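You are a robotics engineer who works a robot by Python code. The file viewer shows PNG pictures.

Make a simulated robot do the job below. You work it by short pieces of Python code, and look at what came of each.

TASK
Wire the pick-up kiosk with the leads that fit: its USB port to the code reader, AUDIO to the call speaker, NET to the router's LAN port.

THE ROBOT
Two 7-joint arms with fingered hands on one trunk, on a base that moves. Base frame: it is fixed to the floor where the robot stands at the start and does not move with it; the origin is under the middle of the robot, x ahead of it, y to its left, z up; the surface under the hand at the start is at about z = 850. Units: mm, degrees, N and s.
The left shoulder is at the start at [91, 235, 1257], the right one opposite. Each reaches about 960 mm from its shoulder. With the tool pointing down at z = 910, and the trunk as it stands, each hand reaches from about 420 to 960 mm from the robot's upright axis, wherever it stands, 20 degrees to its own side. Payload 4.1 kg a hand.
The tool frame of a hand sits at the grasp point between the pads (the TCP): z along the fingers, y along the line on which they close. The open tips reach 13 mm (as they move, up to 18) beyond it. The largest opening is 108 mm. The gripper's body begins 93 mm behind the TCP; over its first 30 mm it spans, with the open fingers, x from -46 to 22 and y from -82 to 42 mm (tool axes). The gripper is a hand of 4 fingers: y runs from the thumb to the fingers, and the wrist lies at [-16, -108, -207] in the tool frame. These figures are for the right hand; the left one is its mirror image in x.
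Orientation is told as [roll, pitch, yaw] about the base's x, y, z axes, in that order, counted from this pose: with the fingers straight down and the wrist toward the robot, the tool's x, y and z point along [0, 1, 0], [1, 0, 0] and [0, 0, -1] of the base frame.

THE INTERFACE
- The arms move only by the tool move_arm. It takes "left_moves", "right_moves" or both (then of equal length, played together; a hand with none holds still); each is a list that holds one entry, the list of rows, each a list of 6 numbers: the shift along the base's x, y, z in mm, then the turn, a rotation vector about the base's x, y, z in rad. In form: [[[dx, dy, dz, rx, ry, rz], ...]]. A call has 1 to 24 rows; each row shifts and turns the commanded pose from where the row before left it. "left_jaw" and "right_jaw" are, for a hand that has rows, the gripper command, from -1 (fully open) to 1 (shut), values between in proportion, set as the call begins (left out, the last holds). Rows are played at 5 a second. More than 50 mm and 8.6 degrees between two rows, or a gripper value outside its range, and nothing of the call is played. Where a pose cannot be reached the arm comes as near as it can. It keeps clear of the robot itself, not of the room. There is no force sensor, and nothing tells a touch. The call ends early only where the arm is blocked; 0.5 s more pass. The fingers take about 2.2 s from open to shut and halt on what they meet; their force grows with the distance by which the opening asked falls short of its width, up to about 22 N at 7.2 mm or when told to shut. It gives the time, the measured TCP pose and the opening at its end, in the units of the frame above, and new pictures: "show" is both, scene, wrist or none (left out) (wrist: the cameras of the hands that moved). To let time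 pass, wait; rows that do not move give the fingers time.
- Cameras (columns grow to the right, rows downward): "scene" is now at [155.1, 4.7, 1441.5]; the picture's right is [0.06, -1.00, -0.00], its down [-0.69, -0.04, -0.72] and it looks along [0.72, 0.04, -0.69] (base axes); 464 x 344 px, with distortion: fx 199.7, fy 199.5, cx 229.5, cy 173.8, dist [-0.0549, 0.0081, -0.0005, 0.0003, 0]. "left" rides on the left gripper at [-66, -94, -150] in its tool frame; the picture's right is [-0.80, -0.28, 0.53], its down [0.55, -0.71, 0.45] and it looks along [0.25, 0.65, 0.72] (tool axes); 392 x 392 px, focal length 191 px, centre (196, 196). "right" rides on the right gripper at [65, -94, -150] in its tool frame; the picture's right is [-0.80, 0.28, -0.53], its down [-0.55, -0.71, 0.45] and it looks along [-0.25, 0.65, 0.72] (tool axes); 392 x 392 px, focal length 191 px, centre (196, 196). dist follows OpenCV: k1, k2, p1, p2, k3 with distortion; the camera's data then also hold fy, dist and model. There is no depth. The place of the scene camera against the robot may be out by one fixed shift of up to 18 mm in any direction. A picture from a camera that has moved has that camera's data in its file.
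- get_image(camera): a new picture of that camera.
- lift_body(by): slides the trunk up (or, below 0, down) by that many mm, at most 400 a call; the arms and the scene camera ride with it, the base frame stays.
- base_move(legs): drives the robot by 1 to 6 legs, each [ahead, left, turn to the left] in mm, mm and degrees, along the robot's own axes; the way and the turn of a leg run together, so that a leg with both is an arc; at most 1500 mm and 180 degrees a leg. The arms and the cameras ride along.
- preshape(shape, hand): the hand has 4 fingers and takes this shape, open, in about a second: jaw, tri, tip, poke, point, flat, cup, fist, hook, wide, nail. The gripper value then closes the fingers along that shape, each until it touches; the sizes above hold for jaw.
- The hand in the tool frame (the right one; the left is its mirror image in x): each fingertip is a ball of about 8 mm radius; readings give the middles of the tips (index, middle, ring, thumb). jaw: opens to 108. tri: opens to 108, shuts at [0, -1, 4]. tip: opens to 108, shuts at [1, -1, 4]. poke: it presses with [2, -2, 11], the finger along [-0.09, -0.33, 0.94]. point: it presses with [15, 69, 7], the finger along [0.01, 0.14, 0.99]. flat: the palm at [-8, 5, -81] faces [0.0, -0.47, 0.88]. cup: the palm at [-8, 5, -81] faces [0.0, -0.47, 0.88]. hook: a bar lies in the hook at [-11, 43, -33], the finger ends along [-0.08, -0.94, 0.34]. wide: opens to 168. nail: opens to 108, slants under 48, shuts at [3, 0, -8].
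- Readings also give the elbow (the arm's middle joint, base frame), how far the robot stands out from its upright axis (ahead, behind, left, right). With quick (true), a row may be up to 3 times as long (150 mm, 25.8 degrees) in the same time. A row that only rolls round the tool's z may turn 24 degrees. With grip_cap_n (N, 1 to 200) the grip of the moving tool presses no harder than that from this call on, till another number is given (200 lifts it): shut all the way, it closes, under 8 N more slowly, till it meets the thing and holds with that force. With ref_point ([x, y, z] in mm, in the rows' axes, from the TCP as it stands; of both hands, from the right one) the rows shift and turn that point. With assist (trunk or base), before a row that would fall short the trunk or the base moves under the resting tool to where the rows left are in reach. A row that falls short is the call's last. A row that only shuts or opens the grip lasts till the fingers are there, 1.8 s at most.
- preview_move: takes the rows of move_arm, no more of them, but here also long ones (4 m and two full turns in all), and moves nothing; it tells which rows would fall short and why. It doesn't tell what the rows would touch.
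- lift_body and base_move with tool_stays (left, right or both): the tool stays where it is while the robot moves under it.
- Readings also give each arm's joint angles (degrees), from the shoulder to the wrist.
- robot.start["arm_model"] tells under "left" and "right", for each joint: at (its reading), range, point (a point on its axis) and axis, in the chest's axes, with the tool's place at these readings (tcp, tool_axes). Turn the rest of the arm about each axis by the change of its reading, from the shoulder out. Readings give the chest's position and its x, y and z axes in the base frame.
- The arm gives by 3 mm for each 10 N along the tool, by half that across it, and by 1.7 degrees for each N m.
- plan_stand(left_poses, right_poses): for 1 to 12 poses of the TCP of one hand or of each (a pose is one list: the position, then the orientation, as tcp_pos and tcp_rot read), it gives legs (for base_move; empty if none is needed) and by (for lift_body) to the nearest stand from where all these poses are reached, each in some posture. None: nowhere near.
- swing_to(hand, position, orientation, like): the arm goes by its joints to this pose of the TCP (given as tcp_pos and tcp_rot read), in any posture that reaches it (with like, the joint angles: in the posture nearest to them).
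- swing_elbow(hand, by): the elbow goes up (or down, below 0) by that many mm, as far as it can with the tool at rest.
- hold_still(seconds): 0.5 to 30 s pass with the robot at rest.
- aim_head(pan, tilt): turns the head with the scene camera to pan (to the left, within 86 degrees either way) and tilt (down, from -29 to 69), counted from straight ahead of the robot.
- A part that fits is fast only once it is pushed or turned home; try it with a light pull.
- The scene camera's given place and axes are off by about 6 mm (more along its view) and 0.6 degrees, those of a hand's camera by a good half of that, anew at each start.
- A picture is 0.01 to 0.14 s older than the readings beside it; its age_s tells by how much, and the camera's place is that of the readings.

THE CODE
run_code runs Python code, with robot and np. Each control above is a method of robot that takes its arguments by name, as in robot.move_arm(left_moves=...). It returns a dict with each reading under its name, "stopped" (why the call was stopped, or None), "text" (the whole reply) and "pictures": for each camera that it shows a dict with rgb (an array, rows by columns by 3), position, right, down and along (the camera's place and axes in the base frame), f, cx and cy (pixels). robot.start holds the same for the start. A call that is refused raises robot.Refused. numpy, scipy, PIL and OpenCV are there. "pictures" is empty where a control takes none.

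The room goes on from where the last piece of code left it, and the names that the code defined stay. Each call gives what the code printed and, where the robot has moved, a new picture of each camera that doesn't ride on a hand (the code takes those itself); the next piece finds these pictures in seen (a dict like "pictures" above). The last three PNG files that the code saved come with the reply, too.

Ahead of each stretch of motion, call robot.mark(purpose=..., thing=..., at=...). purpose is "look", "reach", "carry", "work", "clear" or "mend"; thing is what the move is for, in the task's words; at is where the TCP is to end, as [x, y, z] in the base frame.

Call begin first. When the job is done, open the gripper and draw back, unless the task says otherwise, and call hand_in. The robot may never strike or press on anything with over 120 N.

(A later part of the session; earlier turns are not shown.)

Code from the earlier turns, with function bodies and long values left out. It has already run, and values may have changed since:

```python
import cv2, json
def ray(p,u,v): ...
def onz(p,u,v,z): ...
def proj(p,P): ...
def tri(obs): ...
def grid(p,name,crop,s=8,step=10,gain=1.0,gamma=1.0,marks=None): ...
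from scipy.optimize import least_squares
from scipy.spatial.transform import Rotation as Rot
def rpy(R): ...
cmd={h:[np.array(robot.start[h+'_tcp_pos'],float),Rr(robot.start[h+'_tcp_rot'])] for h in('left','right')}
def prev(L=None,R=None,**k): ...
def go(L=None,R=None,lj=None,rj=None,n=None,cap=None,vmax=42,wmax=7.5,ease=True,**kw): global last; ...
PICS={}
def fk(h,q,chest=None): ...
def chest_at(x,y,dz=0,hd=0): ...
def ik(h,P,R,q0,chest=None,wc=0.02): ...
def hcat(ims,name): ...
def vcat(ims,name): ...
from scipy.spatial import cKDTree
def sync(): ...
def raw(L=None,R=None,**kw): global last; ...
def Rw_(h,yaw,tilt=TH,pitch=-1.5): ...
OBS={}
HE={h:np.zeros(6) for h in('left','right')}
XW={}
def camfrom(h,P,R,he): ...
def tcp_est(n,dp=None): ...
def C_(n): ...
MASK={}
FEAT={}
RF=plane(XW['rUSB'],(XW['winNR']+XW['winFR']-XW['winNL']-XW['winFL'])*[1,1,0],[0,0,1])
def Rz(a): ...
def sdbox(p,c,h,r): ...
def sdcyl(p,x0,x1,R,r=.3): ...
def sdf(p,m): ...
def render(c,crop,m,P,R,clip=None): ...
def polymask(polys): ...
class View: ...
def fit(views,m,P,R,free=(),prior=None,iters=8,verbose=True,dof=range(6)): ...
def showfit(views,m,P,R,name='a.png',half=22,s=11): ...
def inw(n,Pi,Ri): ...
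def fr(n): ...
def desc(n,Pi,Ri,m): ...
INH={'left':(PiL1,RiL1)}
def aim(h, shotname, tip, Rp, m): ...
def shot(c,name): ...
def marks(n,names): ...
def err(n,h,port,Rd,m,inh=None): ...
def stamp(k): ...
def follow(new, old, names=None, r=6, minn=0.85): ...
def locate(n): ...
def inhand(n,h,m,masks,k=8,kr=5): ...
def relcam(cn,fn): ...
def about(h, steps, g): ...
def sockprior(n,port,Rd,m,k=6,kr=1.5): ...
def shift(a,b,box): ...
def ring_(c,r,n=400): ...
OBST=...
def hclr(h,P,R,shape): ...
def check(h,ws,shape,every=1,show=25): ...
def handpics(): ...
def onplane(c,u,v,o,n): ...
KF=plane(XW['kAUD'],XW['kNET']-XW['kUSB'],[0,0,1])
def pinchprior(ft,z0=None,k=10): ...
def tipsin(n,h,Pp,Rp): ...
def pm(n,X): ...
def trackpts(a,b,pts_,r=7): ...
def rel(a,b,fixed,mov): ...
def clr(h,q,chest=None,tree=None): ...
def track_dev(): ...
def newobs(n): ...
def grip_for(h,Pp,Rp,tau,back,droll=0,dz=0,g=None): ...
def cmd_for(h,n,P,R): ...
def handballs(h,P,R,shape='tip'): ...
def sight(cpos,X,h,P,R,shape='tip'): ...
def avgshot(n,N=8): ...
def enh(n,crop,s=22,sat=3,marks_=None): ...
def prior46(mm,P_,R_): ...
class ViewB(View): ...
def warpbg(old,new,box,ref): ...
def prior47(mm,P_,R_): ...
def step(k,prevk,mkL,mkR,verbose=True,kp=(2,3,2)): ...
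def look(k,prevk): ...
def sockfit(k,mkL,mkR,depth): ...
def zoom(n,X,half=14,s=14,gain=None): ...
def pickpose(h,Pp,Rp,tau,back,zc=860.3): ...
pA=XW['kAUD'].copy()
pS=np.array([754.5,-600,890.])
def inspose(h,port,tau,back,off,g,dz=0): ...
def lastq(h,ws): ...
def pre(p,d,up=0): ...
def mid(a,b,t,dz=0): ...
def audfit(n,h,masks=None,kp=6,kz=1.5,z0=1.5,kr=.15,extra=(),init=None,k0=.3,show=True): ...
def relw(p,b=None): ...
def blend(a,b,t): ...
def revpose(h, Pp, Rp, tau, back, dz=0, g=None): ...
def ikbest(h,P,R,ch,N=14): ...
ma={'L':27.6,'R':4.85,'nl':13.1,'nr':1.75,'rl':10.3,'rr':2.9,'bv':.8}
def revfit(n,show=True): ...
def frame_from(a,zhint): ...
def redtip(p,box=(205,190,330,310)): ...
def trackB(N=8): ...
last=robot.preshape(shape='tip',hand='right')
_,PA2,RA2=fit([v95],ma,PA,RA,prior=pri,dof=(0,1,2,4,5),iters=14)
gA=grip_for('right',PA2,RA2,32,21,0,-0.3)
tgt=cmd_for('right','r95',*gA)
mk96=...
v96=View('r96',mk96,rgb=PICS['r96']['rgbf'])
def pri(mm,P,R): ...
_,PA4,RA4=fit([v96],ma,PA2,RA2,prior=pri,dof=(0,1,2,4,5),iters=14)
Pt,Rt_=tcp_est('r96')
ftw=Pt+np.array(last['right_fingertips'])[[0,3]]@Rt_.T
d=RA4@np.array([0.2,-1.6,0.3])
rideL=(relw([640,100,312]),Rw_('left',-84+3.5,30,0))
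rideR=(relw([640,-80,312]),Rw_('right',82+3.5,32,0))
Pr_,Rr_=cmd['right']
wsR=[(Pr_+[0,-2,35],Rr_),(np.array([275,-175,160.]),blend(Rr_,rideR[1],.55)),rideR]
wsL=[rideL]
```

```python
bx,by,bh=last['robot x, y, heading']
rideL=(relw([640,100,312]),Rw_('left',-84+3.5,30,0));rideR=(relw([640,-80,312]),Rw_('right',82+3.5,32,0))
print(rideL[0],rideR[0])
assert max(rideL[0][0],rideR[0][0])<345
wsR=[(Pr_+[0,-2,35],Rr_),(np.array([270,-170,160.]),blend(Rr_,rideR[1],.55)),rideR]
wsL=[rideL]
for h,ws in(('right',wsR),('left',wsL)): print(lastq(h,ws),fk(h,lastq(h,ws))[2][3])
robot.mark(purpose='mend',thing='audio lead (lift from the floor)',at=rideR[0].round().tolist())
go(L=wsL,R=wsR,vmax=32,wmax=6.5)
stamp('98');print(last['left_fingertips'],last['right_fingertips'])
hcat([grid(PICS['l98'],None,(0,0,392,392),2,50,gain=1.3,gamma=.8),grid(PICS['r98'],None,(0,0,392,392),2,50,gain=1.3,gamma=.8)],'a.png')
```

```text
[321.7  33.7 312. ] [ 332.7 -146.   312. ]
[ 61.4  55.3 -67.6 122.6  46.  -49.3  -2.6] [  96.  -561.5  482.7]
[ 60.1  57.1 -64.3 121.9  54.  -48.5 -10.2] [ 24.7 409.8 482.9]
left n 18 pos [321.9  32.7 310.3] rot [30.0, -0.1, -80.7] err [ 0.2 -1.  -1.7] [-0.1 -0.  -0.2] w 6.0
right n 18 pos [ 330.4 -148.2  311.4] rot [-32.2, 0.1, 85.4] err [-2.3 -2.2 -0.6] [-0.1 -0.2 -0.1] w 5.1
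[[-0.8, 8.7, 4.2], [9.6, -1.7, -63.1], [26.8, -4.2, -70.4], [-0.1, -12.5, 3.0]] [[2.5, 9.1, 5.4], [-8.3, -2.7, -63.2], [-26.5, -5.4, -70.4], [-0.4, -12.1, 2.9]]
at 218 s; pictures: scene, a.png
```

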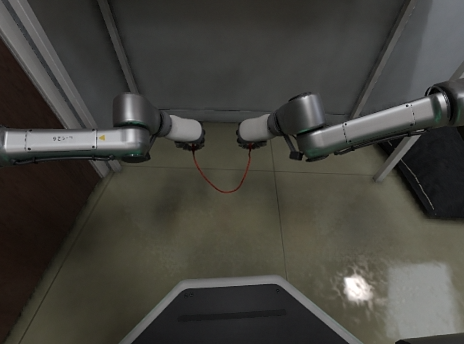

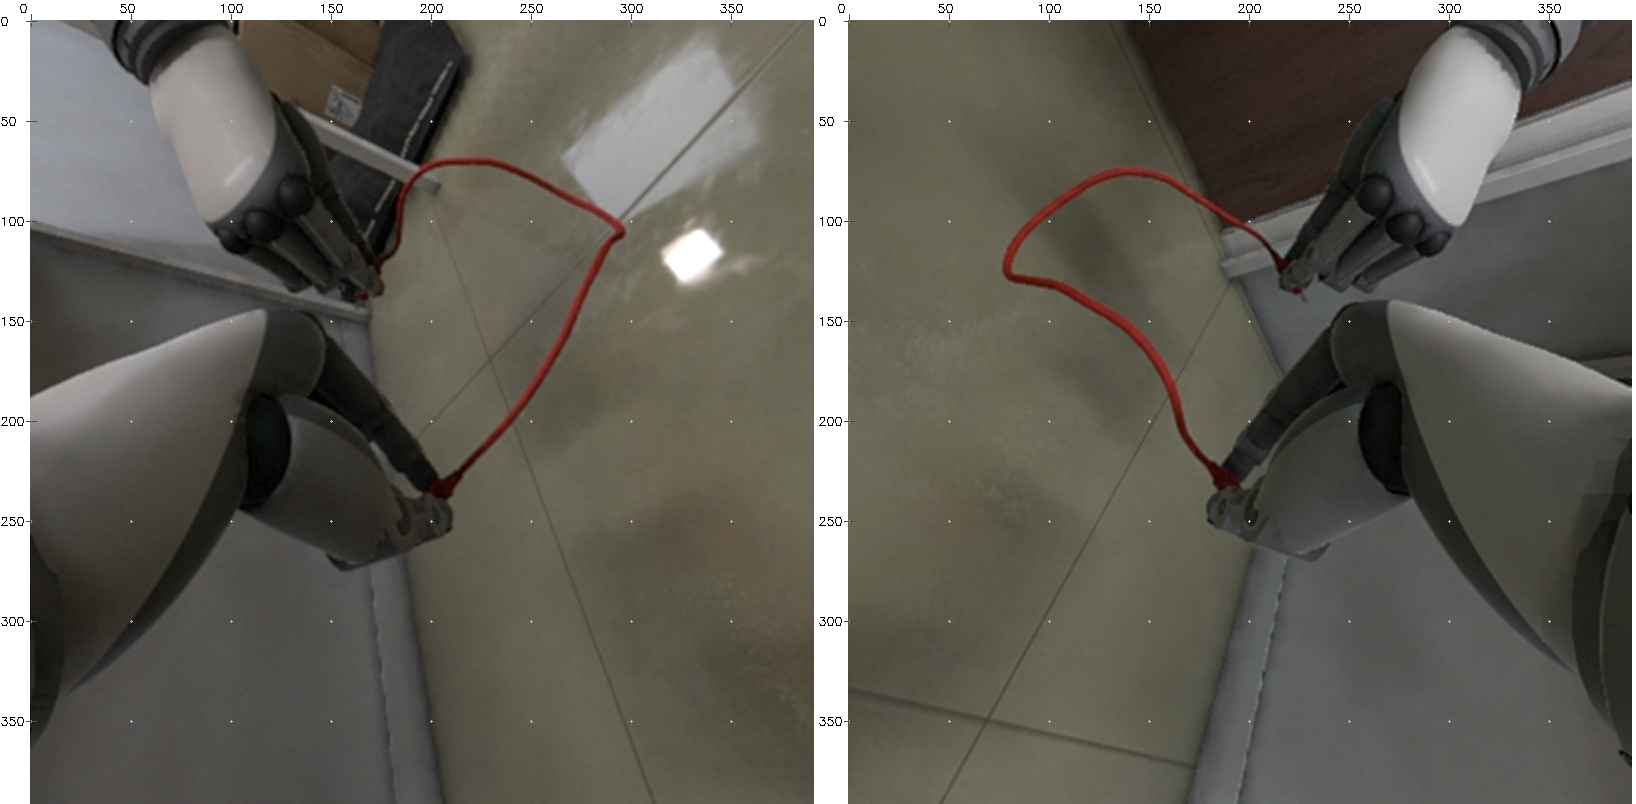

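```python
print(avgshot('l98',6),avgshot('r98',6))
g=dict(gain=2.0,gamma=.7)
vcat([hcat([grid(PICS['l98'],None,(145,105,195,155),12,5,**g),grid(PICS['r98'],None,(200,105,250,155),12,5,**g)],None),
hcat([grid(PICS['r98'],None,(165,205,215,255),12,5,**g),grid(PICS['l98'],None,(180,205,230,255),12,5,**g)],None)],'a.png')
```

```text
[np.float32(1.9), np.float32(0.99), np.float32(2.97), np.float32(0.85), np.float32(4.19), np.float32(4.85), np.float32(0.0)] [np.float32(4.68), np.float32(4.38), np.float32(1.09), np.float32(1.82), np.float32(3.9), np.float32(3.41), np.float32(0.0)]
at 218 s; pictures: a.png
```

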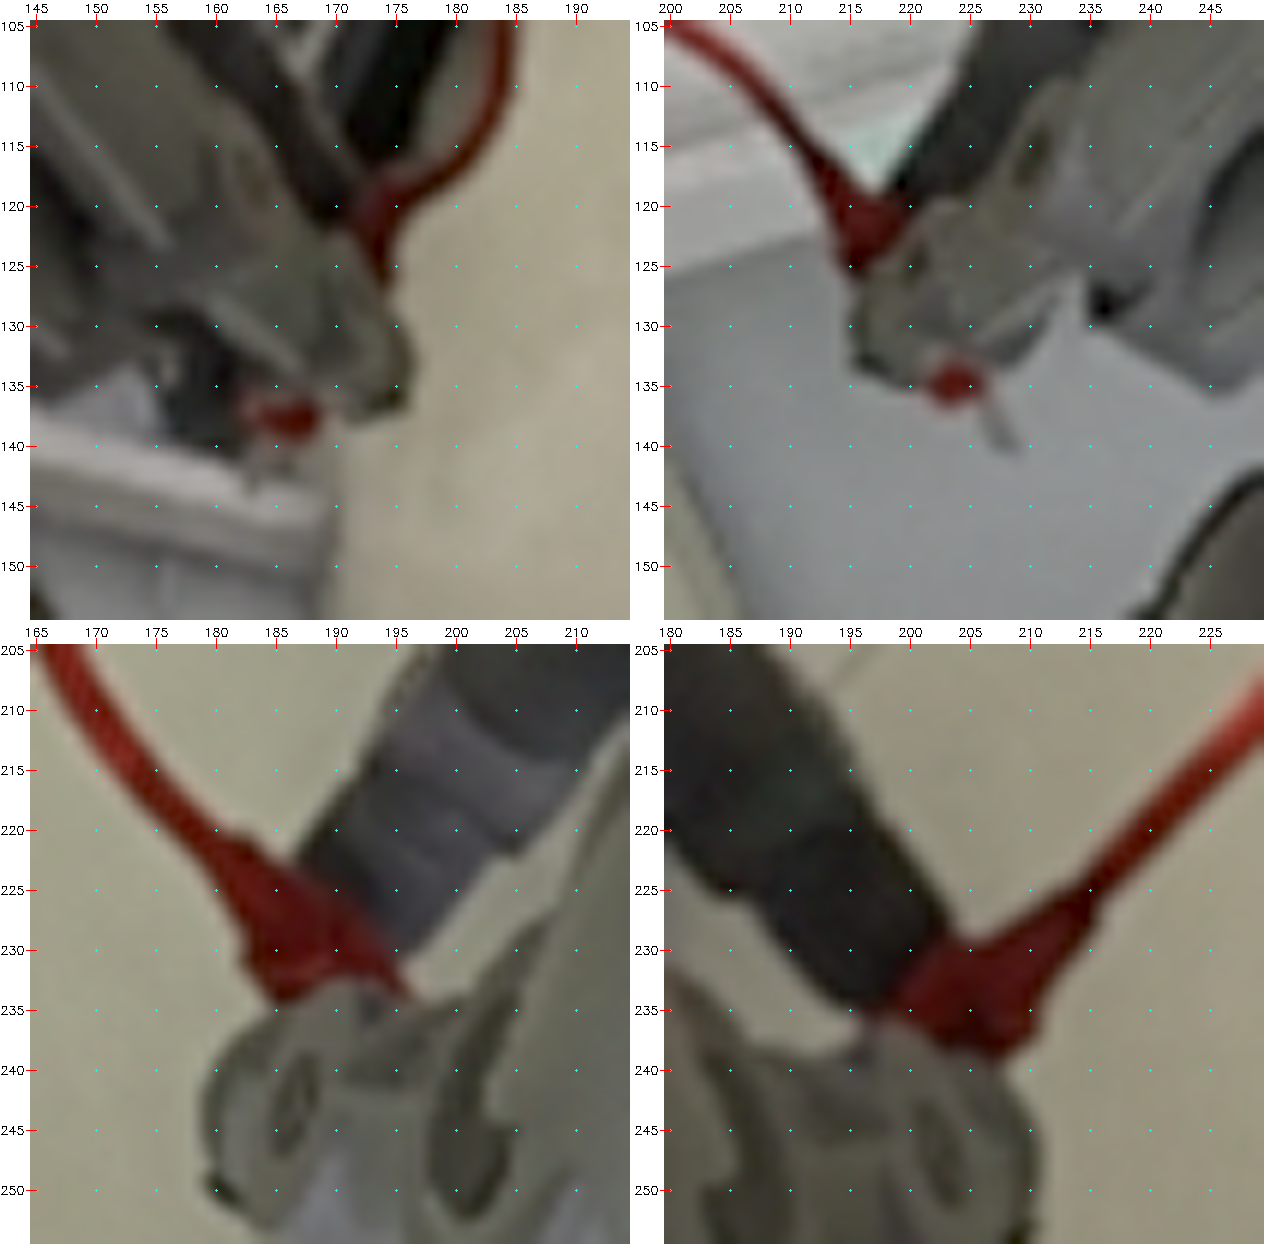

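```python
def inh0(h,tau,back):
    Rp=np.eye(3);P,R=grip_for(h,np.zeros(3),Rp,tau,back);return R.T@(-P),R.T
def rep(h,P,R,tag=''):
    s=-1 if h=='right' else 1;a=R[:,0];ft=np.array(last[h+'_fingertips'])[[0,3]]
    print(tag,h,'tau',np.degrees(np.arctan2(a[2],s*a[0])).round(1),'yaw',np.degrees(np.arcsin(a[1])).round(1),'tips',((ft-P)@R).round(1).tolist(),'front',P.round(1),'tip',(P+a*ma['nl']).round(1))
MKo={'left':[[(186,215),(200,215),(204.5,229.5),(201,231.5),(197.5,235),(202,237),(208,239.5),(214,243),(214,260),(180,260)]],
     'right':[[(186,222),(190,213),(206,213),(206,260),(176,260),(178,237),(185,234),(190,232),(196.5,234),(195,229.5),(191,225)]]}
mB=[[(218,118),(224,108),(240,108),(240,128),(230,133),(226,133),(222,132.5),(221,136),(214,135),(214,127),(217,124.5),(220,121.5)]]
mA=[[(171,117),(165,108),(150,108),(150,143),(161,143),(162,135),(168,135),(170,139),(177,138),(177,129),(174,127),(171,122)]]
res={}
for h,own,oth,mo,t0 in(('left','l98','r98',mB,30),('right','r98','l98',mA,32)):
    Pi,Ri=inh0(h,t0,20.5)
    vv=[View(own,MKo[h],fr(own),rgb=PICS[own]['rgbf']),View(oth,mo,fr(own),rgb=PICS[oth]['rgbf'])]
    def pri(mm,P,R): return np.r_[(P-Pi)*.5,Rot.from_matrix(Ri.T@R).as_rotvec()*57*.2]
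    _,P,R=fit(vv,ma,Pi,Ri,prior=pri,dof=(0,1,2,4,5),iters=20);rep(h,P,R);res[h]=(P,R)
    showfit(vv,ma,P,R,name=h[0]+'.png',half=20,s=11)
```

```text
it 7 P [17.2, -2.65, 14.86] rpy [-176.8, -32.9, -6.1] {} sd [0.12, 0.14, 0.12, 0.08, 0.09]
 left tau 33.1 yaw -5.1 tips [[-21.8, -9.4, -0.9], [-20.0, 11.7, 0.5]] front [17.2 -2.7 14.9] tip [28.1 -3.8 22. ]
it 19 P [-16.75, 0.1, 11.77] rpy [-177.3, -28.5, 174.7] {} sd [0.09, 0.11, 0.08, 0.06, 0.08]
 right tau 28.6 yaw 4.6 tips [[-19.2, 10.6, -3.6], [-19.5, -10.7, 0.0]] front [-16.8   0.1  11.8] tip [-28.2   1.2  18. ]
at 218 s; pictures: l.png, r.png
```

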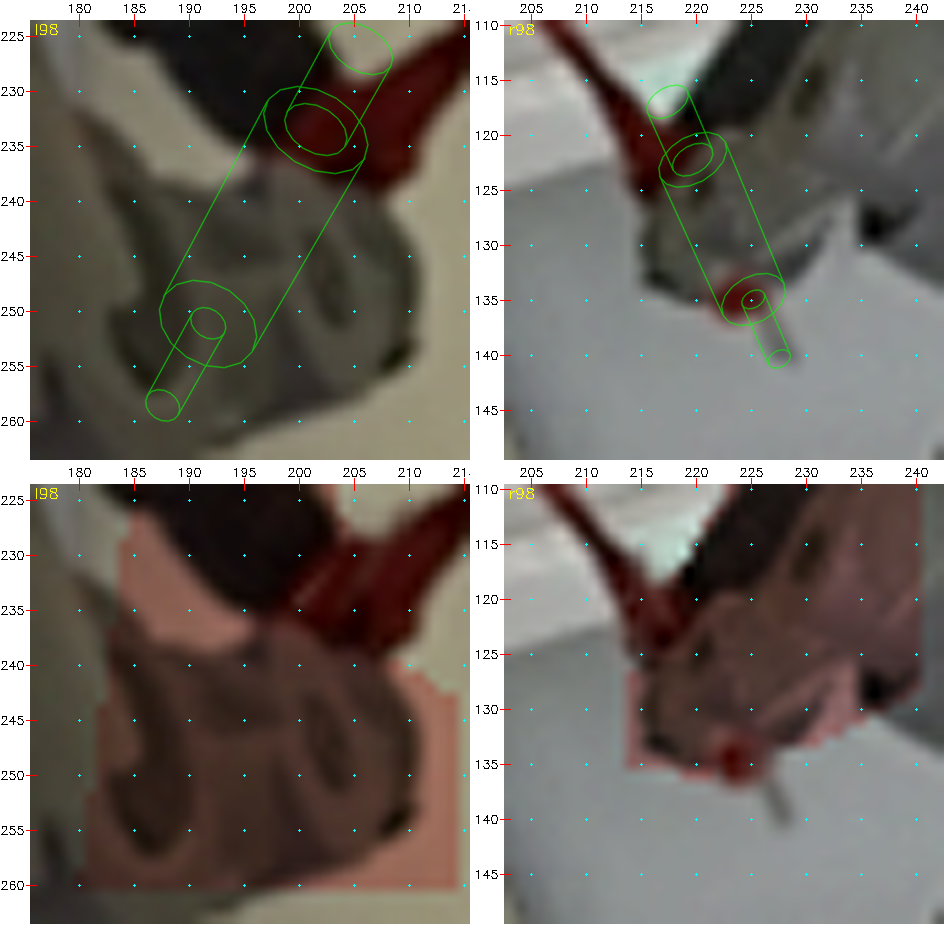

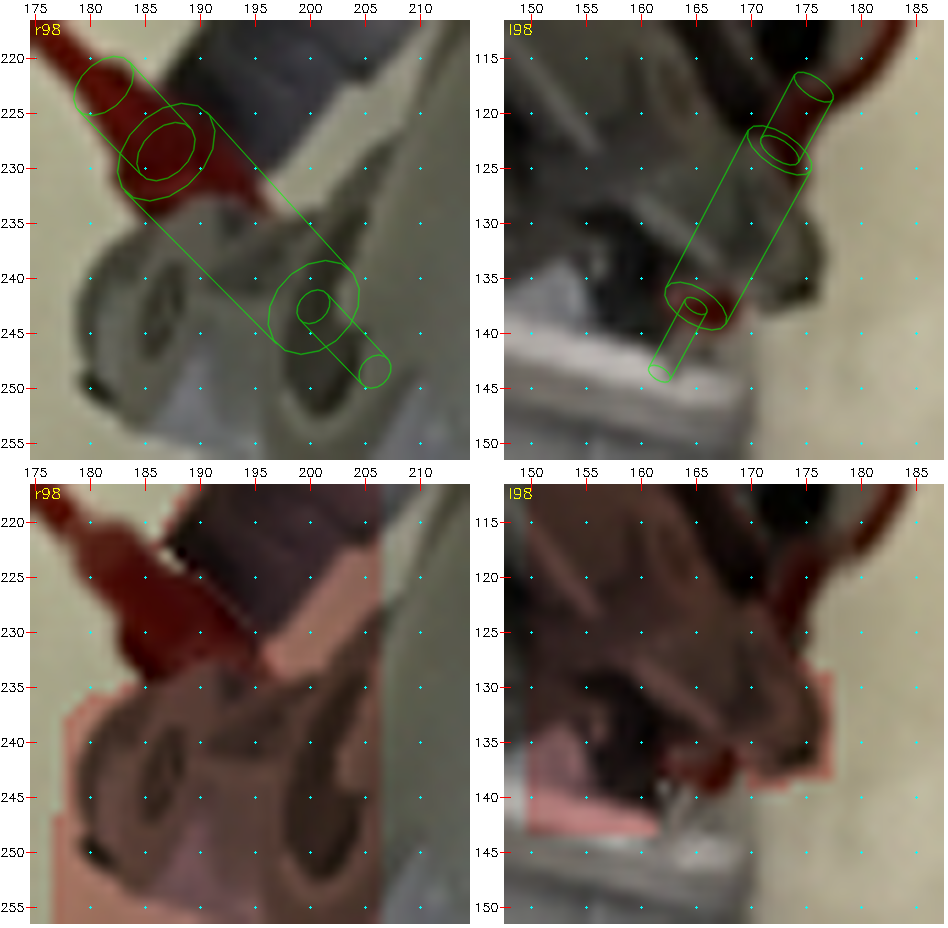

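```python
def ptfit(h,own,obs,Pi,Ri,kp=.05,kr=.02):
    # obs: (picture, s along the axis from the body front, u, v)
    Pt,Rt_=fr(own)
    def ap(x):
        R=Ri@Rot.from_rotvec([0,x[3],x[4]]).as_matrix();return Pi+x[:3],R
    def f(x):
        P,R=ap(x);r=[proj(C_(n),Pt+Rt_@(P+R[:,0]*s))[0]-[u,v] for n,s,u,v in obs]
        return np.r_[np.ravel(r)/.4,x[:3]*kp,x[3:]*57*kr]
    s=least_squares(f,np.zeros(5));print('res',(s.fun[:-5]*.4).round(1));return ap(s.x)
Pi,Ri=inh0('left',30,20.5)
P,R=ptfit('left','l98',[('l98',-37.9,213.3,227.2),('l98',-27.6,205.5,233.6),('r98',-37.9,213.3,117.8),('r98',-27.6,216.8,122.3),('r98',13.1,228.3,140.3)],Pi,Ri);rep('left',P,R)
vv=[View('l98',MKo['left'],fr('l98'),rgb=PICS['l98']['rgbf']),View('r98',mB,fr('l98'),rgb=PICS['r98']['rgbf'])]
Pi,Ri=P,R
def pri(mm,P,R): return np.r_[(P-Pi)*1,Rot.from_matrix(Ri.T@R).as_rotvec()*57*.5]
_,P,R=fit(vv,ma,Pi,Ri,prior=pri,dof=(0,1,2,4,5),iters=20);rep('left',P,R);res['left']=(P,R)
showfit(vv,ma,P,R,name='l.png',half=22,s=11)
```

```text
res [-0.9 -0.1  0.8  0.1 -0.3 -0.4 -0.3  0.2  0.4  0.2]
 left tau 22.6 yaw -1.5 tips [[-20.3, -9.7, 2.8], [-19.6, 11.4, 4.1]] front [16.7 -1.6 14.5] tip [28.8 -1.9 19.5]
it 7 P [15.61, -0.88, 13.71] rpy [179.9, -22.0, 0.4] {} sd [0.08, 0.12, 0.13, 0.09, 0.1]
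 left tau 22.0 yaw 0.4 tips [[-18.7, -9.7, 2.7], [-18.7, 11.5, 4.0]] front [15.6 -0.9 13.7] tip [27.8 -0.8 18.6]
at 218 s; pictures: l.png
```

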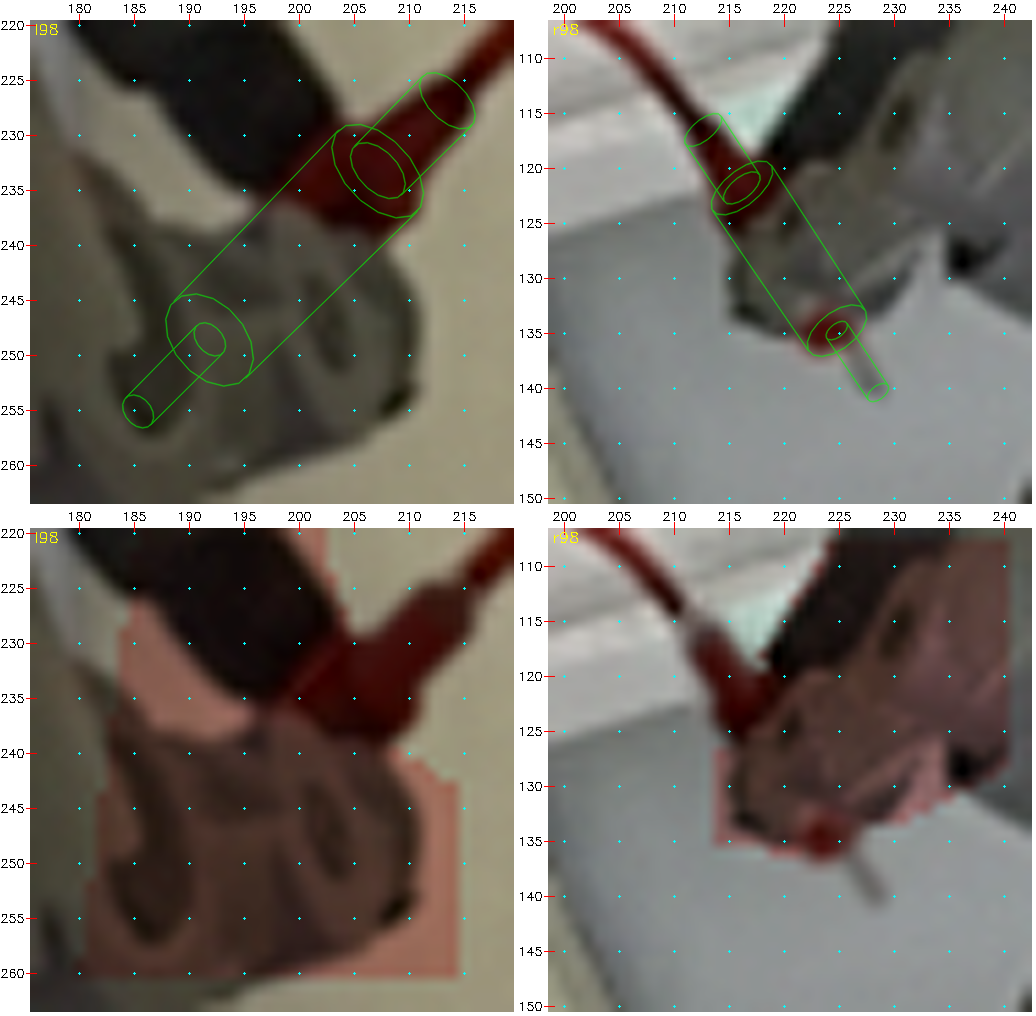

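```python
INH['left']=res['left'];INH['right']=res['right']
robot.mark(purpose='carry',thing='audio lead',at=[332,-146,1080])
last=robot.lift_body(by=400);print(last['stopped'],last['chest position'],last['left_width'],last['right_width'])
if not last['stopped']:
    last=robot.lift_body(by=368);print(last['stopped'])
sync();print(last['text']);stamp('99')
hcat([grid(PICS['l99'],None,(0,0,392,392),2,50,gain=1.1,gamma=.8),grid(PICS['r99'],None,(0,0,392,392),2,50,gain=1.1,gamma=.8)],'a.png')
```

```text
None [-301.9, -106.1, 943.1] 4.3 5.8
None
time: 228.9
left_tcp_pos: [322.2, 33.6, 1079.7]
left_tcp_rot: [30.0, -0.1, -80.7]
left_width: 3.9
left_shape: tip
left_fingertips: [[-0.6, 9.0, 5.4], [9.6, -1.7, -63.1], [26.8, -4.2, -70.4], [-0.1, -12.5, 3.0]]
left_joint angles: [70.8, 61.7, -80.0, 123.1, 49.8, -38.2, -0.5]
left_elbow: [30.7, 411.1, 1310.5]
right_tcp_pos: [330.8, -149.3, 1078.1]
right_tcp_rot: [-32.2, 0.1, 85.5]
right_width: 5.7
right_shape: tip
right_fingertips: [[2.6, 8.5, 5.2], [-8.3, -2.7, -63.2], [-26.5, -5.4, -70.4], [0.6, -12.3, 2.4]]
right_joint angles: [87.6, 60.8, -104.3, 122.4, 28.6, -29.2, 27.6]
right_elbow: [113.5, -551.6, 1385.0]
trunk travel left (down, up): [-820.0, 120.0]
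robot x, y, heading: [-311.0, -105.2, 3.5]
stands out: [661.0, 289.0, 571.0, 551.0]
chest position: [-301.2, -104.8, 1311.5]
chest axes: [[0.9979, 0.0639, -0.0044], [-0.0639, 0.998, -0.0001], [0.0044, 0.0003, 1.0]]
head pan, tilt: [-3.0, 48.0]
at 229 s; pictures: scene, a.png
```

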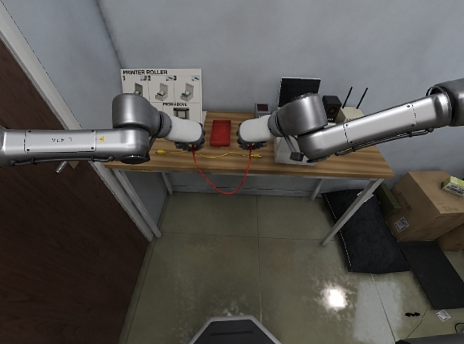

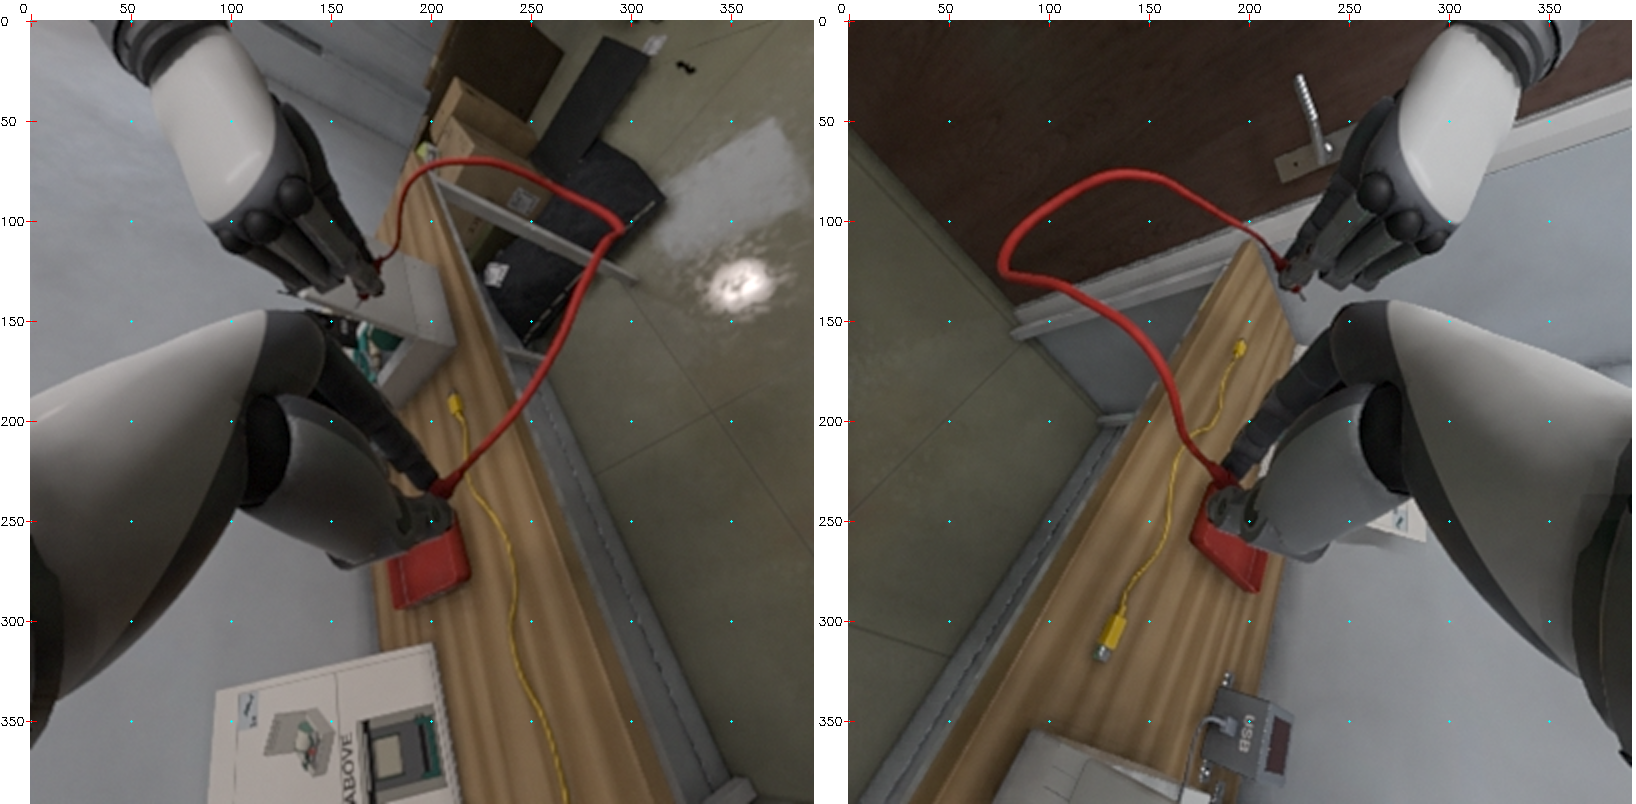

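```python
cl,cr=C_('l99'),C_('r99')
def cordpts(n,lo=None):
    im=PICS[n]['rgb'].astype(int);r,g,b=im[...,0],im[...,1],im[...,2]
    return np.argwhere((r>1.9*g)&(r>50))[:,::-1]
def cord3d(nl,nr,ptsL,boxR=None):
    cl,cr=C_(nl),C_(nr);q=cordpts(nr)
    if boxR is not None:q=q[boxR(q)]
    out=[]
    for u,v in ptsL:
        o,d=ray(cl,u,v);X=o+np.outer(np.arange(60,420,1.),d);uv=proj(cr,X)
        dd=cKDTree(q).query(uv)[0];k=np.where(dd<.8)[0]
        gr=np.split(k,np.where(np.diff(k)>3)[0]+1) if len(k) else []
        out.append([X[g_].mean(0).round().tolist() for g_ in gr])
    return out
for r_ in cord3d('l99','r99',[(232,208),(255,175),(272,145),(295,106),(262,85),(220,70),(186,90)],lambda q:q[:,1]<226):print(r_)
def plugpose(h,Ptip,yawp,inh=None,depth=0,pitch=0):
    # tool pose that puts the nose tip at Ptip + depth along the port axis, with the tool's y level
    P,R=inh or INH[h];a=R[:,0];tip=P+a*ma['nl']
    A=Rz(yawp)@Rot.from_euler('y',pitch,degrees=True).as_matrix()
    yt=np.array([0,1,0.])-a*a[1];yt/=np.linalg.norm(yt);s=1 if h=='right' else -1
    Ft=np.c_[a,s*yt,np.cross(a,s*yt)];Rt_=A@Ft.T
    return Ptip+A[:,0]*depth-Rt_@tip,Rt_
iL=plugpose('left',pA,-2.45,depth=13.1);iR=plugpose('right',pS,-2.45,depth=13.1)
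print(iL[0],rpy(iL[1]),iR[0],rpy(iR[1]));print(OBST.keys())
print(hclr('left',*iL,'tip'));print(hclr('right',*iR,'tip'))
qL0=np.array(last['left_joint angles']);qR0=np.array(last['right_joint angles'])
for b in[(92,-380,0),(120,-400,0),(150,-380,0),(120,-440,0),(120,-480,0),(150,-480,0)]:
    ch=chest_at(b[0],b[1],68,b[2]);o=[]
    for h,ip,q in(('left',iL,qL0),('right',iR,qR0)):
        P0_=np.array([b[0],b[1],0])+Rz(b[2])@np.array([640,100 if h=='left' else -80,1080.])
        for t in np.linspace(0,1,6): q,e,mg=ik(h,P0_+(ip[0]-P0_)*t,ip[1],q,ch)
        o.append((h,round(e),round(mg),clr(h,q,ch),fk(h,q,ch)[2][3].round().tolist()))
    print(b,o)
```

```text
[[283.0, 24.0, 1061.0], [373.0, -43.0, 964.0]]
[[254.0, 7.0, 1050.0], [297.0, -46.0, 981.0]]
[[231.0, -9.0, 1043.0], [257.0, -62.0, 980.0]]
[[209.0, -65.0, 994.0]]
[[208.0, -64.0, 1047.0], [217.0, -113.0, 1010.0]]
[[217.0, -81.0, 1083.0], [228.0, -132.0, 1058.0]]
[[245.0, -80.0, 1105.0], [269.0, -146.0, 1080.0]]
[ 741.1 -431.8  897.2] [ 22.   0. -92.] [ 734.3 -597.6  892.3] [-28.6   0.   82.9]
dict_keys(['kiosk', 'speaker', 'reader', 'router', 'roller', 'printer', 'lid'])
{'kiosk': (5, 6), 'speaker': (89, 10), 'reader': (94, 5), 'router': (214, 11), 'roller': (165, 2), 'printer': (40, 5), 'lid': (117, 15)}
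{'kiosk': (43, 1), 'speaker': (4, 6), 'reader': (264, 11), 'router': (54, 5), 'roller': (34, 4), 'printer': (77, 12), 'lid': (223, 12)}
(92, -380, 0) [('left', 0, 50, [165, 51, 76, 147, 185, 109], [487.0, -41.0, 1113.0]), ('right', 0, 37, [297, 173, 166, 227, 220, 220], [373.0, -902.0, 1151.0])]
(120, -400, 0) [('left', 0, 44, [161, 55, 75, 147, 185, 109], [498.0, -33.0, 1104.0]), ('right', 0, 32, [296, 178, 172, 227, 220, 220], [394.0, -926.0, 1150.0])]
(150, -380, 0) [('left', 0, 40, [169, 63, 74, 147, 185, 109], [523.0, -19.0, 1094.0]), ('right', 0, 28, [273, 184, 179, 227, 220, 220], [413.0, -931.0, 1186.0])]
(120, -440, 0) [('left', 0, 41, [147, 50, 77, 147, 185, 109], [485.0, -42.0, 1108.0]), ('right', 0, 32, [317, 181, 175, 227, 220, 220], [409.0, -945.0, 1133.0])]
(120, -480, 0) [('left', 0, 39, [134, 45, 78, 147, 185, 109], [471.0, -52.0, 1115.0]), ('right', 0, 33, [340, 183, 178, 227, 220, 220], [423.0, -959.0, 1113.0])]
(150, -480, 0) [('left', 0, 33, [132, 51, 76, 147, 185, 109], [486.0, -41.0, 1107.0]), ('right', 0, 28, [330, 190, 186, 227, 220, 220], [447.0, -974.0, 1128.0])]
at 229 s; pictures: none, as the robot has not moved
```

```python
robot.mark(purpose='carry',thing='audio lead',at=[755,-470,1080])
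last=robot.base_move(legs=[[345,0,-3.5],[82,-295,0]]);sync();print(last['text'])
bx,by,bh=last['robot x, y, heading']
stamp('100')
hcat([grid(PICS['l100'],None,(0,0,392,392),2,50,gain=1.1,gamma=.8),grid(PICS['r100'],None,(0,0,392,392),2,50,gain=1.1,gamma=.8)],'a.png')
```

```text
time: 234.2
left_tcp_pos: [760.1, -287.8, 1079.0]
left_tcp_rot: [30.1, 0.1, -84.4]
left_width: 3.5
left_shape: tip
left_fingertips: [[-0.6, 9.0, 5.4], [9.6, -1.7, -63.1], [26.8, -4.2, -70.4], [-1.2, -11.6, 2.5]]
left_joint angles: [71.0, 61.6, -80.0, 123.1, 49.8, -38.4, -0.5]
left_elbow: [494.6, 110.7, 1312.6]
right_tcp_pos: [757.4, -468.0, 1079.7]
right_tcp_rot: [-32.0, 0.0, 81.9]
right_width: 5.4
right_shape: tip
right_fingertips: [[0.8, 9.7, 4.9], [-8.3, -2.7, -63.2], [-26.5, -5.4, -70.4], [0.6, -12.3, 2.4]]
right_joint angles: [87.7, 60.7, -104.3, 122.4, 28.6, -29.2, 27.6]
right_elbow: [511.9, -855.9, 1384.7]
trunk travel left (down, up): [-819.0, 121.0]
robot x, y, heading: [125.0, -384.8, 0.0]
stands out: [661.0, 289.0, 571.0, 550.0]
chest position: [129.8, -386.7, 1312.5]
chest axes: [[1.0, 0.0011, -0.0044], [-0.0011, 1.0, -0.0002], [0.0044, 0.0002, 1.0]]
head pan, tilt: [-3.0, 48.0]
at 234 s; pictures: scene, a.png
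```

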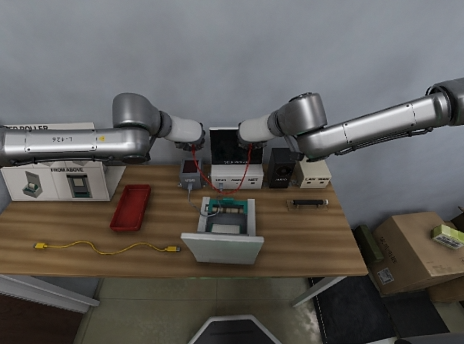

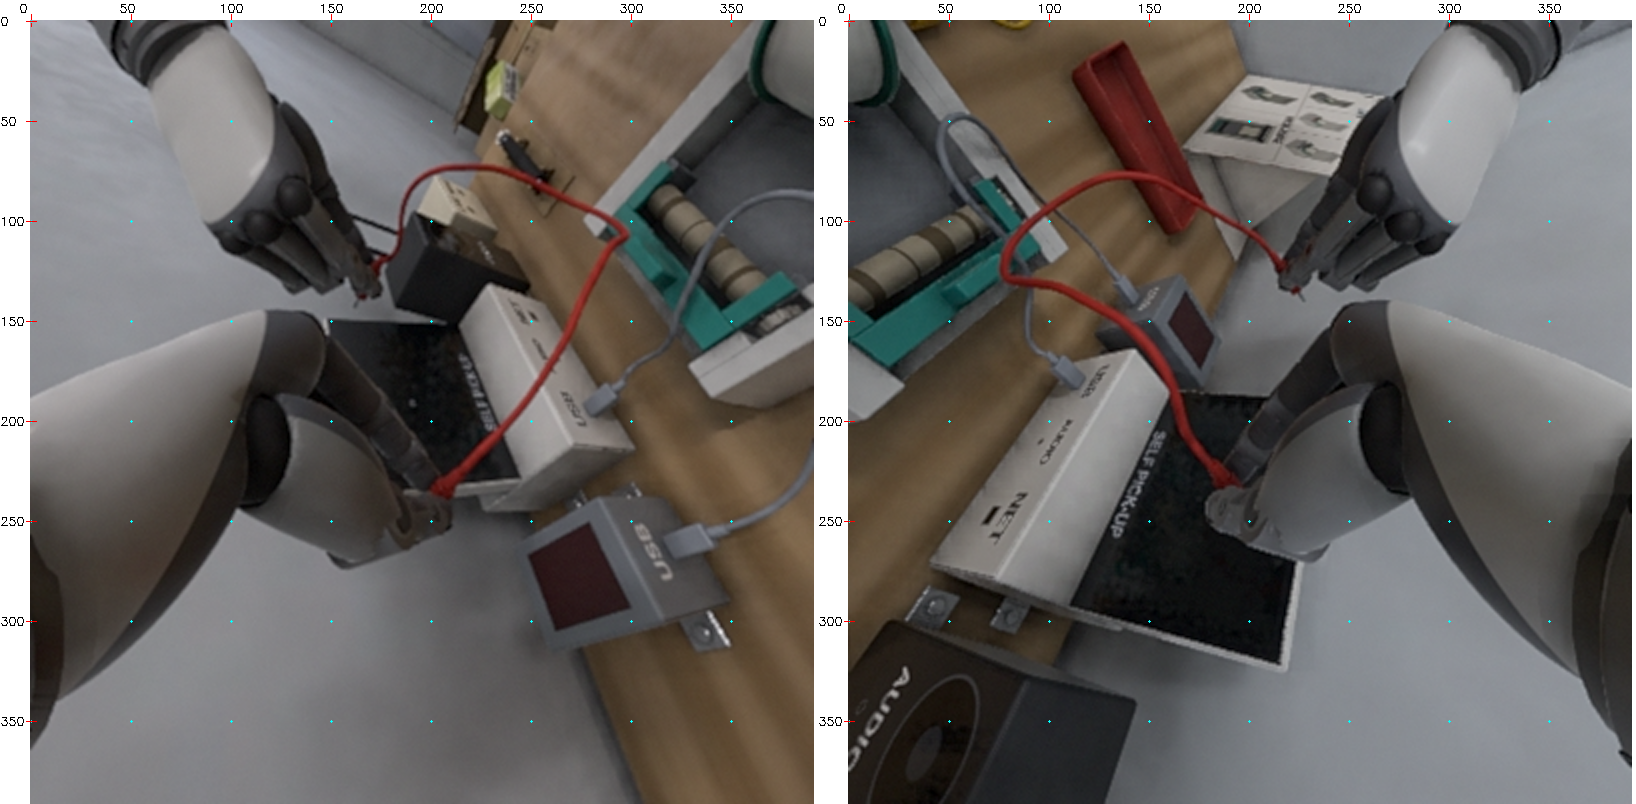

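```python
avgshot('l100',6);avgshot('r100',6)
for n_ in('l100','r100'):
    print(newobs(n_));locate(n_)
print({k:(np.round(v,1).tolist(),len(OBS.get(k,{}))) for k,v in XW.items()})
print(FEAT.keys())
hcat([grid(PICS['r100'],None,(0,290,100,392),8,10,gain=2.5,gamma=.7),grid(PICS['l100'],None,(170,70,270,172),8,10,gain=2,gamma=.7)],'a.png')
```

```text
['kLabU', 'kLabN', 'rLab', 'winNLp', 'winNRp', 'winFLp', 'winFRp', 'scrT0', 'scrT1', 'scrT2', 'scrT3']
l100 11 dp [ 0.9 -0.8 -1.2] rms 1.13 tcp-cmd [ 1.1 -0.5 -0.6]
['kLabU', 'kLabA', 'kLabN', 'po7', 'po8', 'po15', 'po26', 'po30', 'po35', 'po38', 'po39', 'winNLp', 'winNRp', 'winFLp', 'winFRp', 'scrT0', 'scrT1', 'scrT2', 'scrT3']
r100 19 dp [ 0.9 -0.9 -0.4] rms 1.09 tcp-cmd [-0.  -1.  -1.2]
{'kUSB': ([763.4, -369.8, 890.2], 30), 'kAUD': ([760.8, -431.6, 890.4], 12), 'kNET': ([758.0, -493.6, 890.5], 17), 'rUSB': ([768.4, -251.8, 890.8], 8), 'winNL': ([787.0, -225.4, 936.3], 21), 'winNR': ([785.0, -279.7, 935.7], 7), 'winFL': ([853.0, -228.2, 936.4], 21), 'winFR': ([851.1, -283.3, 936.0], 8), 'prFarLL': ([716.9, -309.6, 923.7], 8), 'prFarLR': ([715.1, -334.3, 924.1], 6), 'prFarRR': ([700.0, -488.7, 922.3], 4), 'prFarRL': ([701.5, -464.5, 923.1], 4), 'scrBL': ([821.6, -338.0, 939.4], 5), 'kBotL': ([764.7, -333.9, 853.9], 8), 'po0': ([858.2, 198.0, 1075.1], 5), 'po1': ([782.9, 141.2, 949.2], 9), 'po2': ([781.9, 212.9, 950.4], 2), 'po3': ([798.4, 209.1, 970.8], 5), 'po4': ([822.8, 164.6, 1017.0], 21), 'po5': ([852.1, 109.1, 1071.2], 16), 'po6': ([793.7, 227.5, 973.8], 2), 'po7': ([796.9, 180.7, 971.0], 6), 'po8': ([795.3, 160.3, 969.2], 21), 'po10': ([860.5, 244.4, 1075.7], 2), 'po11': ([854.0, 82.9, 1076.3], 10), 'po12': ([844.9, 141.2, 1057.2], 17), 'po14': ([777.9, 163.7, 939.7], 7), 'po15': ([816.9, 143.3, 1008.2], 22), 'po17':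 ([777.2, 192.3, 935.3], 2), 'po21': ([738.9, 142.2, 873.1], 8), 'po23': ([744.7, 216.8, 859.1], 2), 'po24': ([819.3, 268.9, 1012.1], 3), 'po26': ([764.5, 166.3, 917.2], 16), 'po27': ([837.1, 108.5, 1045.6], 17), 'po28': ([766.1, 192.7, 911.8], 2), 'po30': ([811.8, 175.1, 997.2], 21), 'po31': ([850.9, 276.4, 1060.8], 2), 'po33': ([845.6, 246.0, 1050.4], 5), 'po34': ([829.7, 144.2, 1029.8], 9), 'po35': ([823.7, 125.9, 1020.9], 22), 'po38': ([795.9, 77.9, 976.0], 19), 'po39': ([729.9, 72.4, 864.2], 10), 'po40': ([747.5, 202.7, 886.4], 14), 'po44': ([865.0, 294.3, 1079.0], 2), 'kLabU': ([763.9, -369.9, 909.5], 18), 'kLabA': ([761.0, -432.2, 911.0], 14), 'kLabN': ([758.1, -489.6, 910.1], 18), 'rLab': ([768.9, -252.8, 909.8], 11), 'winNLp': ([784.2, -224.7, 936.4], 14), 'winNRp': ([785.6, -278.9, 935.7], 18), 'winFLp': ([854.0, -228.2, 936.2], 31), 'winFRp': ([851.0, -283.4, 935.5], 14), 'prFarLLp': ([716.8, -309.4, 924.1], 22), 'prFarLRp': ([715.0, -334.0, 924.3], 16), 'prFarRRp': ([700.0, -489.0, 921.4], 11), 'prFarRLp': ([701.6, -464.2, 923.4], 23), 'scrT0': ([821.6, -405.9, 950.3], 19), 'scrT1': ([820.7, -433.7, 950.6], 19), 'scrT2': ([819.4, -460.2, 950.6], 10), 'scrT3': ([818.8, -483.3, 948.3], 18), 'brLF': ([811.3, -191.9, 853.6], 5), 'brLN': ([788.3, -191.0, 852.8], 5), 'rdBotL': ([771.8, -213.9, 853.3], 4), 'rdTopFL': ([869.4, -218.5, 933.5], 5)}
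dict_keys(['po0', 'po1', 'po2', 'po3', 'po4', 'po5', 'po6', 'po7', 'po8', 'po10', 'po11', 'po12', 'po14', 'po15', 'po17', 'po21', 'po23', 'po24', 'po26', 'po27', 'po28', 'po30', 'po31', 'po33', 'po34', 'po35', 'po38', 'po39', 'po40', 'po44', 'kLabU', 'kLabA', 'kLabN', 'rLab', 'winNLp', 'winNRp', 'winFLp', 'winFRp', 'prFarLLp', 'prFarLRp', 'prFarRRp', 'prFarRLp', 'scrT0', 'scrT1', 'scrT2', 'scrT3'])
at 234 s; pictures: a.png
```

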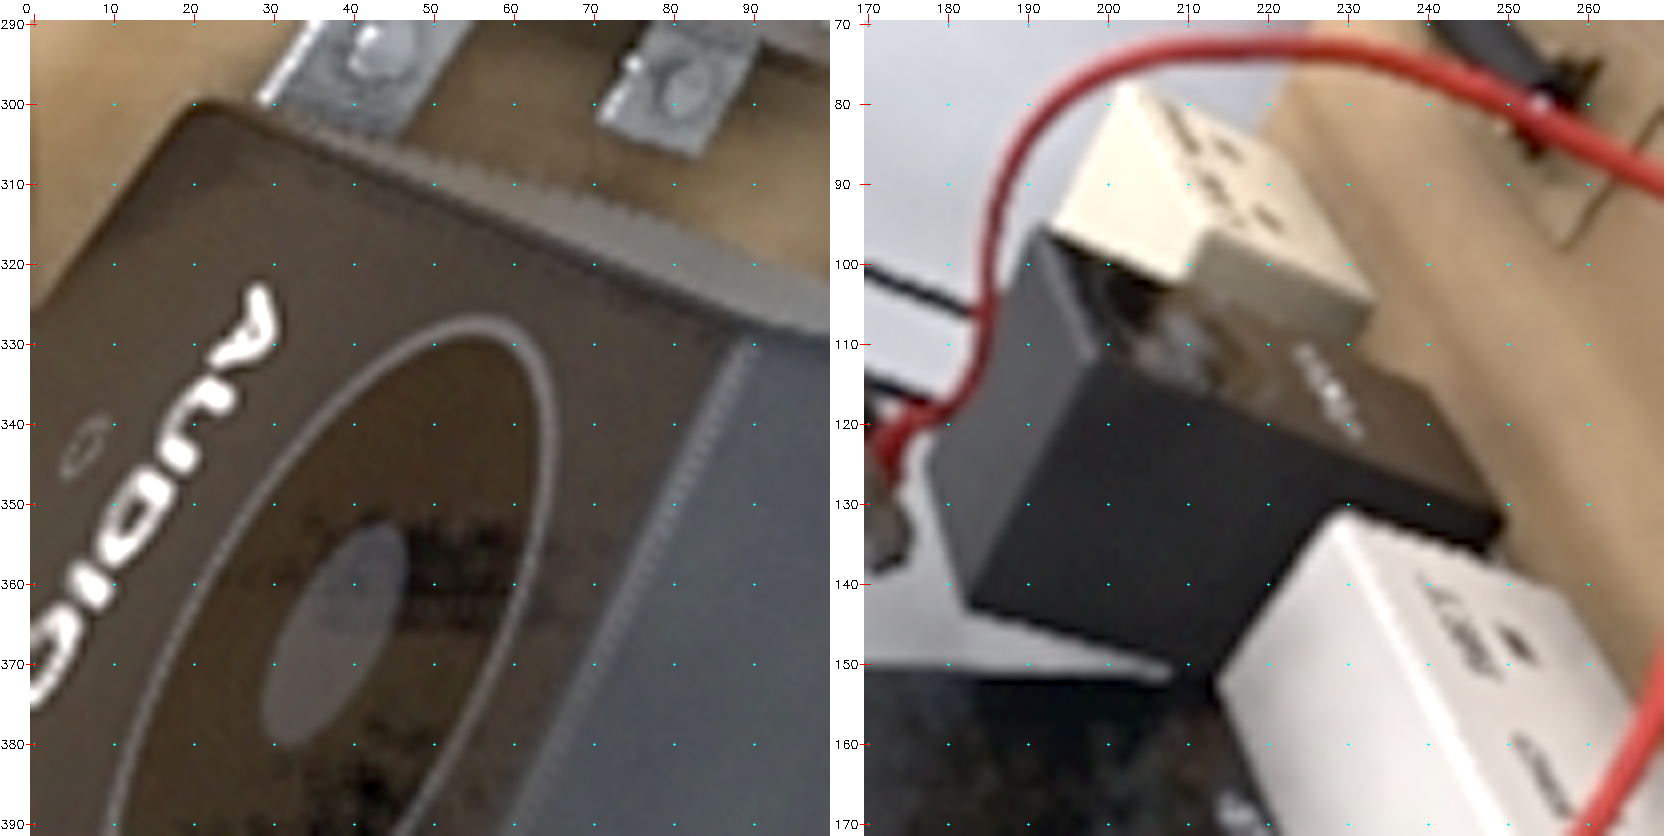

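```python
cr=C_('r100');cl=C_('l100')
print('port',onz(cr,6.3,343.1,890.3),'botL',onz(cr,20.5,299.5,852.5),onz(cl,249.5,132,852.5),'botR',onz(cl,240,116,852.5),onz(cr,0,327,852.5))
print(tri([(cr,90,329.5),(cl,198.5,111.8)]),tri([(cr,20.5,299.5),(cl,249.5,132)]),tri([(cr,28.3,323),(cl,231.3,121.5)]))
print(KF,RF,FEAT['scrT0'],FEAT['kLabA'])
pS=onz(cr,6.3,343.1,890.3)
def vis(h,pose,X):
    c=camfrom(h,*pose,HE[h]);uv=proj(c,X)[0]
    if not(3<uv[0]<388 and 3<uv[1]<388):return None
    dt=cv2.distanceTransform((MASK[h]==0).astype(np.uint8),cv2.DIST_L2,3)
    return uv.round().astype(int).tolist(),round(float(dt[int(uv[1]),int(uv[0])]))
for bk,up in[(15,30),(15,50),(25,60),(15,70),(30,40),(40,20),(15,0),(5,0)]:
    pl=plugpose('left',pA+[-bk,0,up],-2.45);pr=plugpose('right',pS+[-bk,0,up],-2.45)
    print(bk,up,'L own',vis('left',pl,pA),'L->S',vis('left',pl,pS),'R own',vis('right',pr,pS),'R->A',vis('right',pr,pA))
```

```text
port [ 753.4 -600.9  890.3] botL [ 757.4 -564.7  852.5] [ 758.6 -568.1  852.5] botR [ 754.6 -634.9  852.5] [ 755.4 -594.2  852.5]
(array([ 756.8, -565.7,  998.5]), [0.7, 0.7]) (array([ 756.7, -564.5,  855.5]), [0.6, 0.6]) (array([ 755. , -579.8,  906. ]), [0.7, 0.7])
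(array([ 760.8, -431.4,  890. ]), array([-0., -1., -0.]), array([-0., -0.,  1.])) (array([ 768.4, -251.9,  889.9]), array([-0., -1., -0.]), array([0., 0., 1.])) (array([-0., -1., -0.]), array([ 0.3, -0. ,  1. ]), 12, 7) (array([-0., -1., -0.]), array([-0., -0.,  1.]), 23, 9)
15 30 L own ([200, 263], 0) L->S ([172, 173], 0) R own ([190, 253], 0) R->A ([216, 162], 1)
15 50 L own ([212, 263], 0) L->S ([181, 176], 0) R own ([177, 253], 0) R->A ([206, 164], 6)
25 60 L own ([214, 267], 0) L->S ([183, 181], 0) R own ([175, 256], 0) R->A ([204, 169], 4)
15 70 L own ([224, 263], 0) L->S ([190, 179], 1) R own ([165, 253], 1) R->A ([196, 166], 11)
30 40 L own ([200, 269], 0) L->S ([173, 181], 0) R own ([189, 258], 0) R->A ([214, 169], 0)
40 20 L own ([182, 274], 0) L->S ([160, 182], 0) R own ([206, 262], 0) R->A ([227, 170], 0)
15 0 L own ([179, 263], 0) L->S ([156, 168], 0) R own ([212, 254], 0) R->A ([232, 158], 0)
5 0 L own ([183, 258], 0) L->S ([159, 163], 0) R own ([208, 250], 0) R->A ([230, 153], 0)
at 234 s; pictures: none, as the robot has not moved
```

```python
pl=plugpose('left',pA+[-15,0,60],-2.45);pr=plugpose('right',pS+[-15,0,60],-2.45)
wsL=[((cmd['left'][0]+pl[0])/2+[0,-15,15],blend(cmd['left'][1],pl[1],.5)),pl]
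wsR=[((cmd['right'][0]+pr[0])/2+[-8,-15,20],blend(cmd['right'][1],pr[1],.5)),pr]
check('left',wsL,'tip');check('right',wsR,'tip')
```

```text
0 [ 755. -309. 1072.] e 0 m 22 lid 121 ez [ 505.   96. 1273.] {}
1 [ 746. -344. 1054.] e 0 m 24 lid 101 ez [ 517.   70. 1237.] {}
2 [ 736. -375. 1033.] e 0 m 26 lid 85 ez [ 523.   45. 1205.] {}
3 [ 727. -401. 1006.] e 0 m 28 lid 71 ez [ 525.   22. 1179.] {}
4 [ 717. -423.  974.] e 0 m 31 lid 55 ez [ 523.    2. 1153.] {}
5 [ 713. -431.  957.] e 0 m 33 lid 48 ez [ 519.   -7. 1139.] {}
0 [ 748. -489. 1073.] e 0 m 19 lid 145 ez [ 493. -886. 1314.] {}
1 [ 734. -522. 1056.] e 0 m 17 lid 152 ez [ 466. -912. 1304.] {}
2 [ 723. -550. 1034.] e 0 m 17 lid 163 ez [ 446. -928. 1306.] {}
3 [ 714. -573. 1006.] e 0 m 18 lid 173 ez [ 431. -938. 1298.] {}
4 [ 707. -591.  971.] e 0 m 20 lid 182 ez [ 417. -945. 1277.] {}
5 [ 705. -598.  953.] e 0 m 22 lid 185 ez [ 411. -946. 1262.] {}
at 234 s; pictures: none, as the robot has not moved
```

```python
robot.mark(purpose='carry',thing='audio lead',at=pl[0].round().tolist())
go(L=wsL,R=wsR,vmax=30)
print(last['left_elbow'],last['right_elbow'],clr('left',np.array(last['left_joint angles'])),last['left_fingertips'],last['right_fingertips'])
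stamp('101');avgshot('l101',6);avgshot('r101',6)
hcat([grid(PICS['l101'],None,(0,0,392,392),2,50,gain=1.1,gamma=.8),grid(PICS['r101'],None,(0,0,392,392),2,50,gain=1.1,gamma=.8)],'a.png')
```

```text
left n 8 pos [ 714.1 -430.7  958.9] rot [21.8, -0.3, -92.2] err [1.1 0.5 1.7] [-0.3  0.2 -0.2] w 3.5
right n 8 pos [ 704.  -599.2  952.4] rot [-28.8, 0.0, 82.7] err [-1.1 -1.3 -0.2] [-0.  -0.2 -0.2] w 5.1
[549.1, 1.5, 1216.0] [428.1, -940.9, 1303.7] [212, 55, 48, 125, 154, 79] [[-0.6, 9.0, 5.4], [9.6, -1.7, -63.1], [26.8, -4.2, -70.4], [-0.9, -10.9, 2.7]] [[1.2, 9.7, 5.2], [-8.3, -2.7, -63.2], [-26.5, -5.4, -70.4], [0.2, -12.0, 2.5]]
at 237 s; pictures: scene, a.png
```

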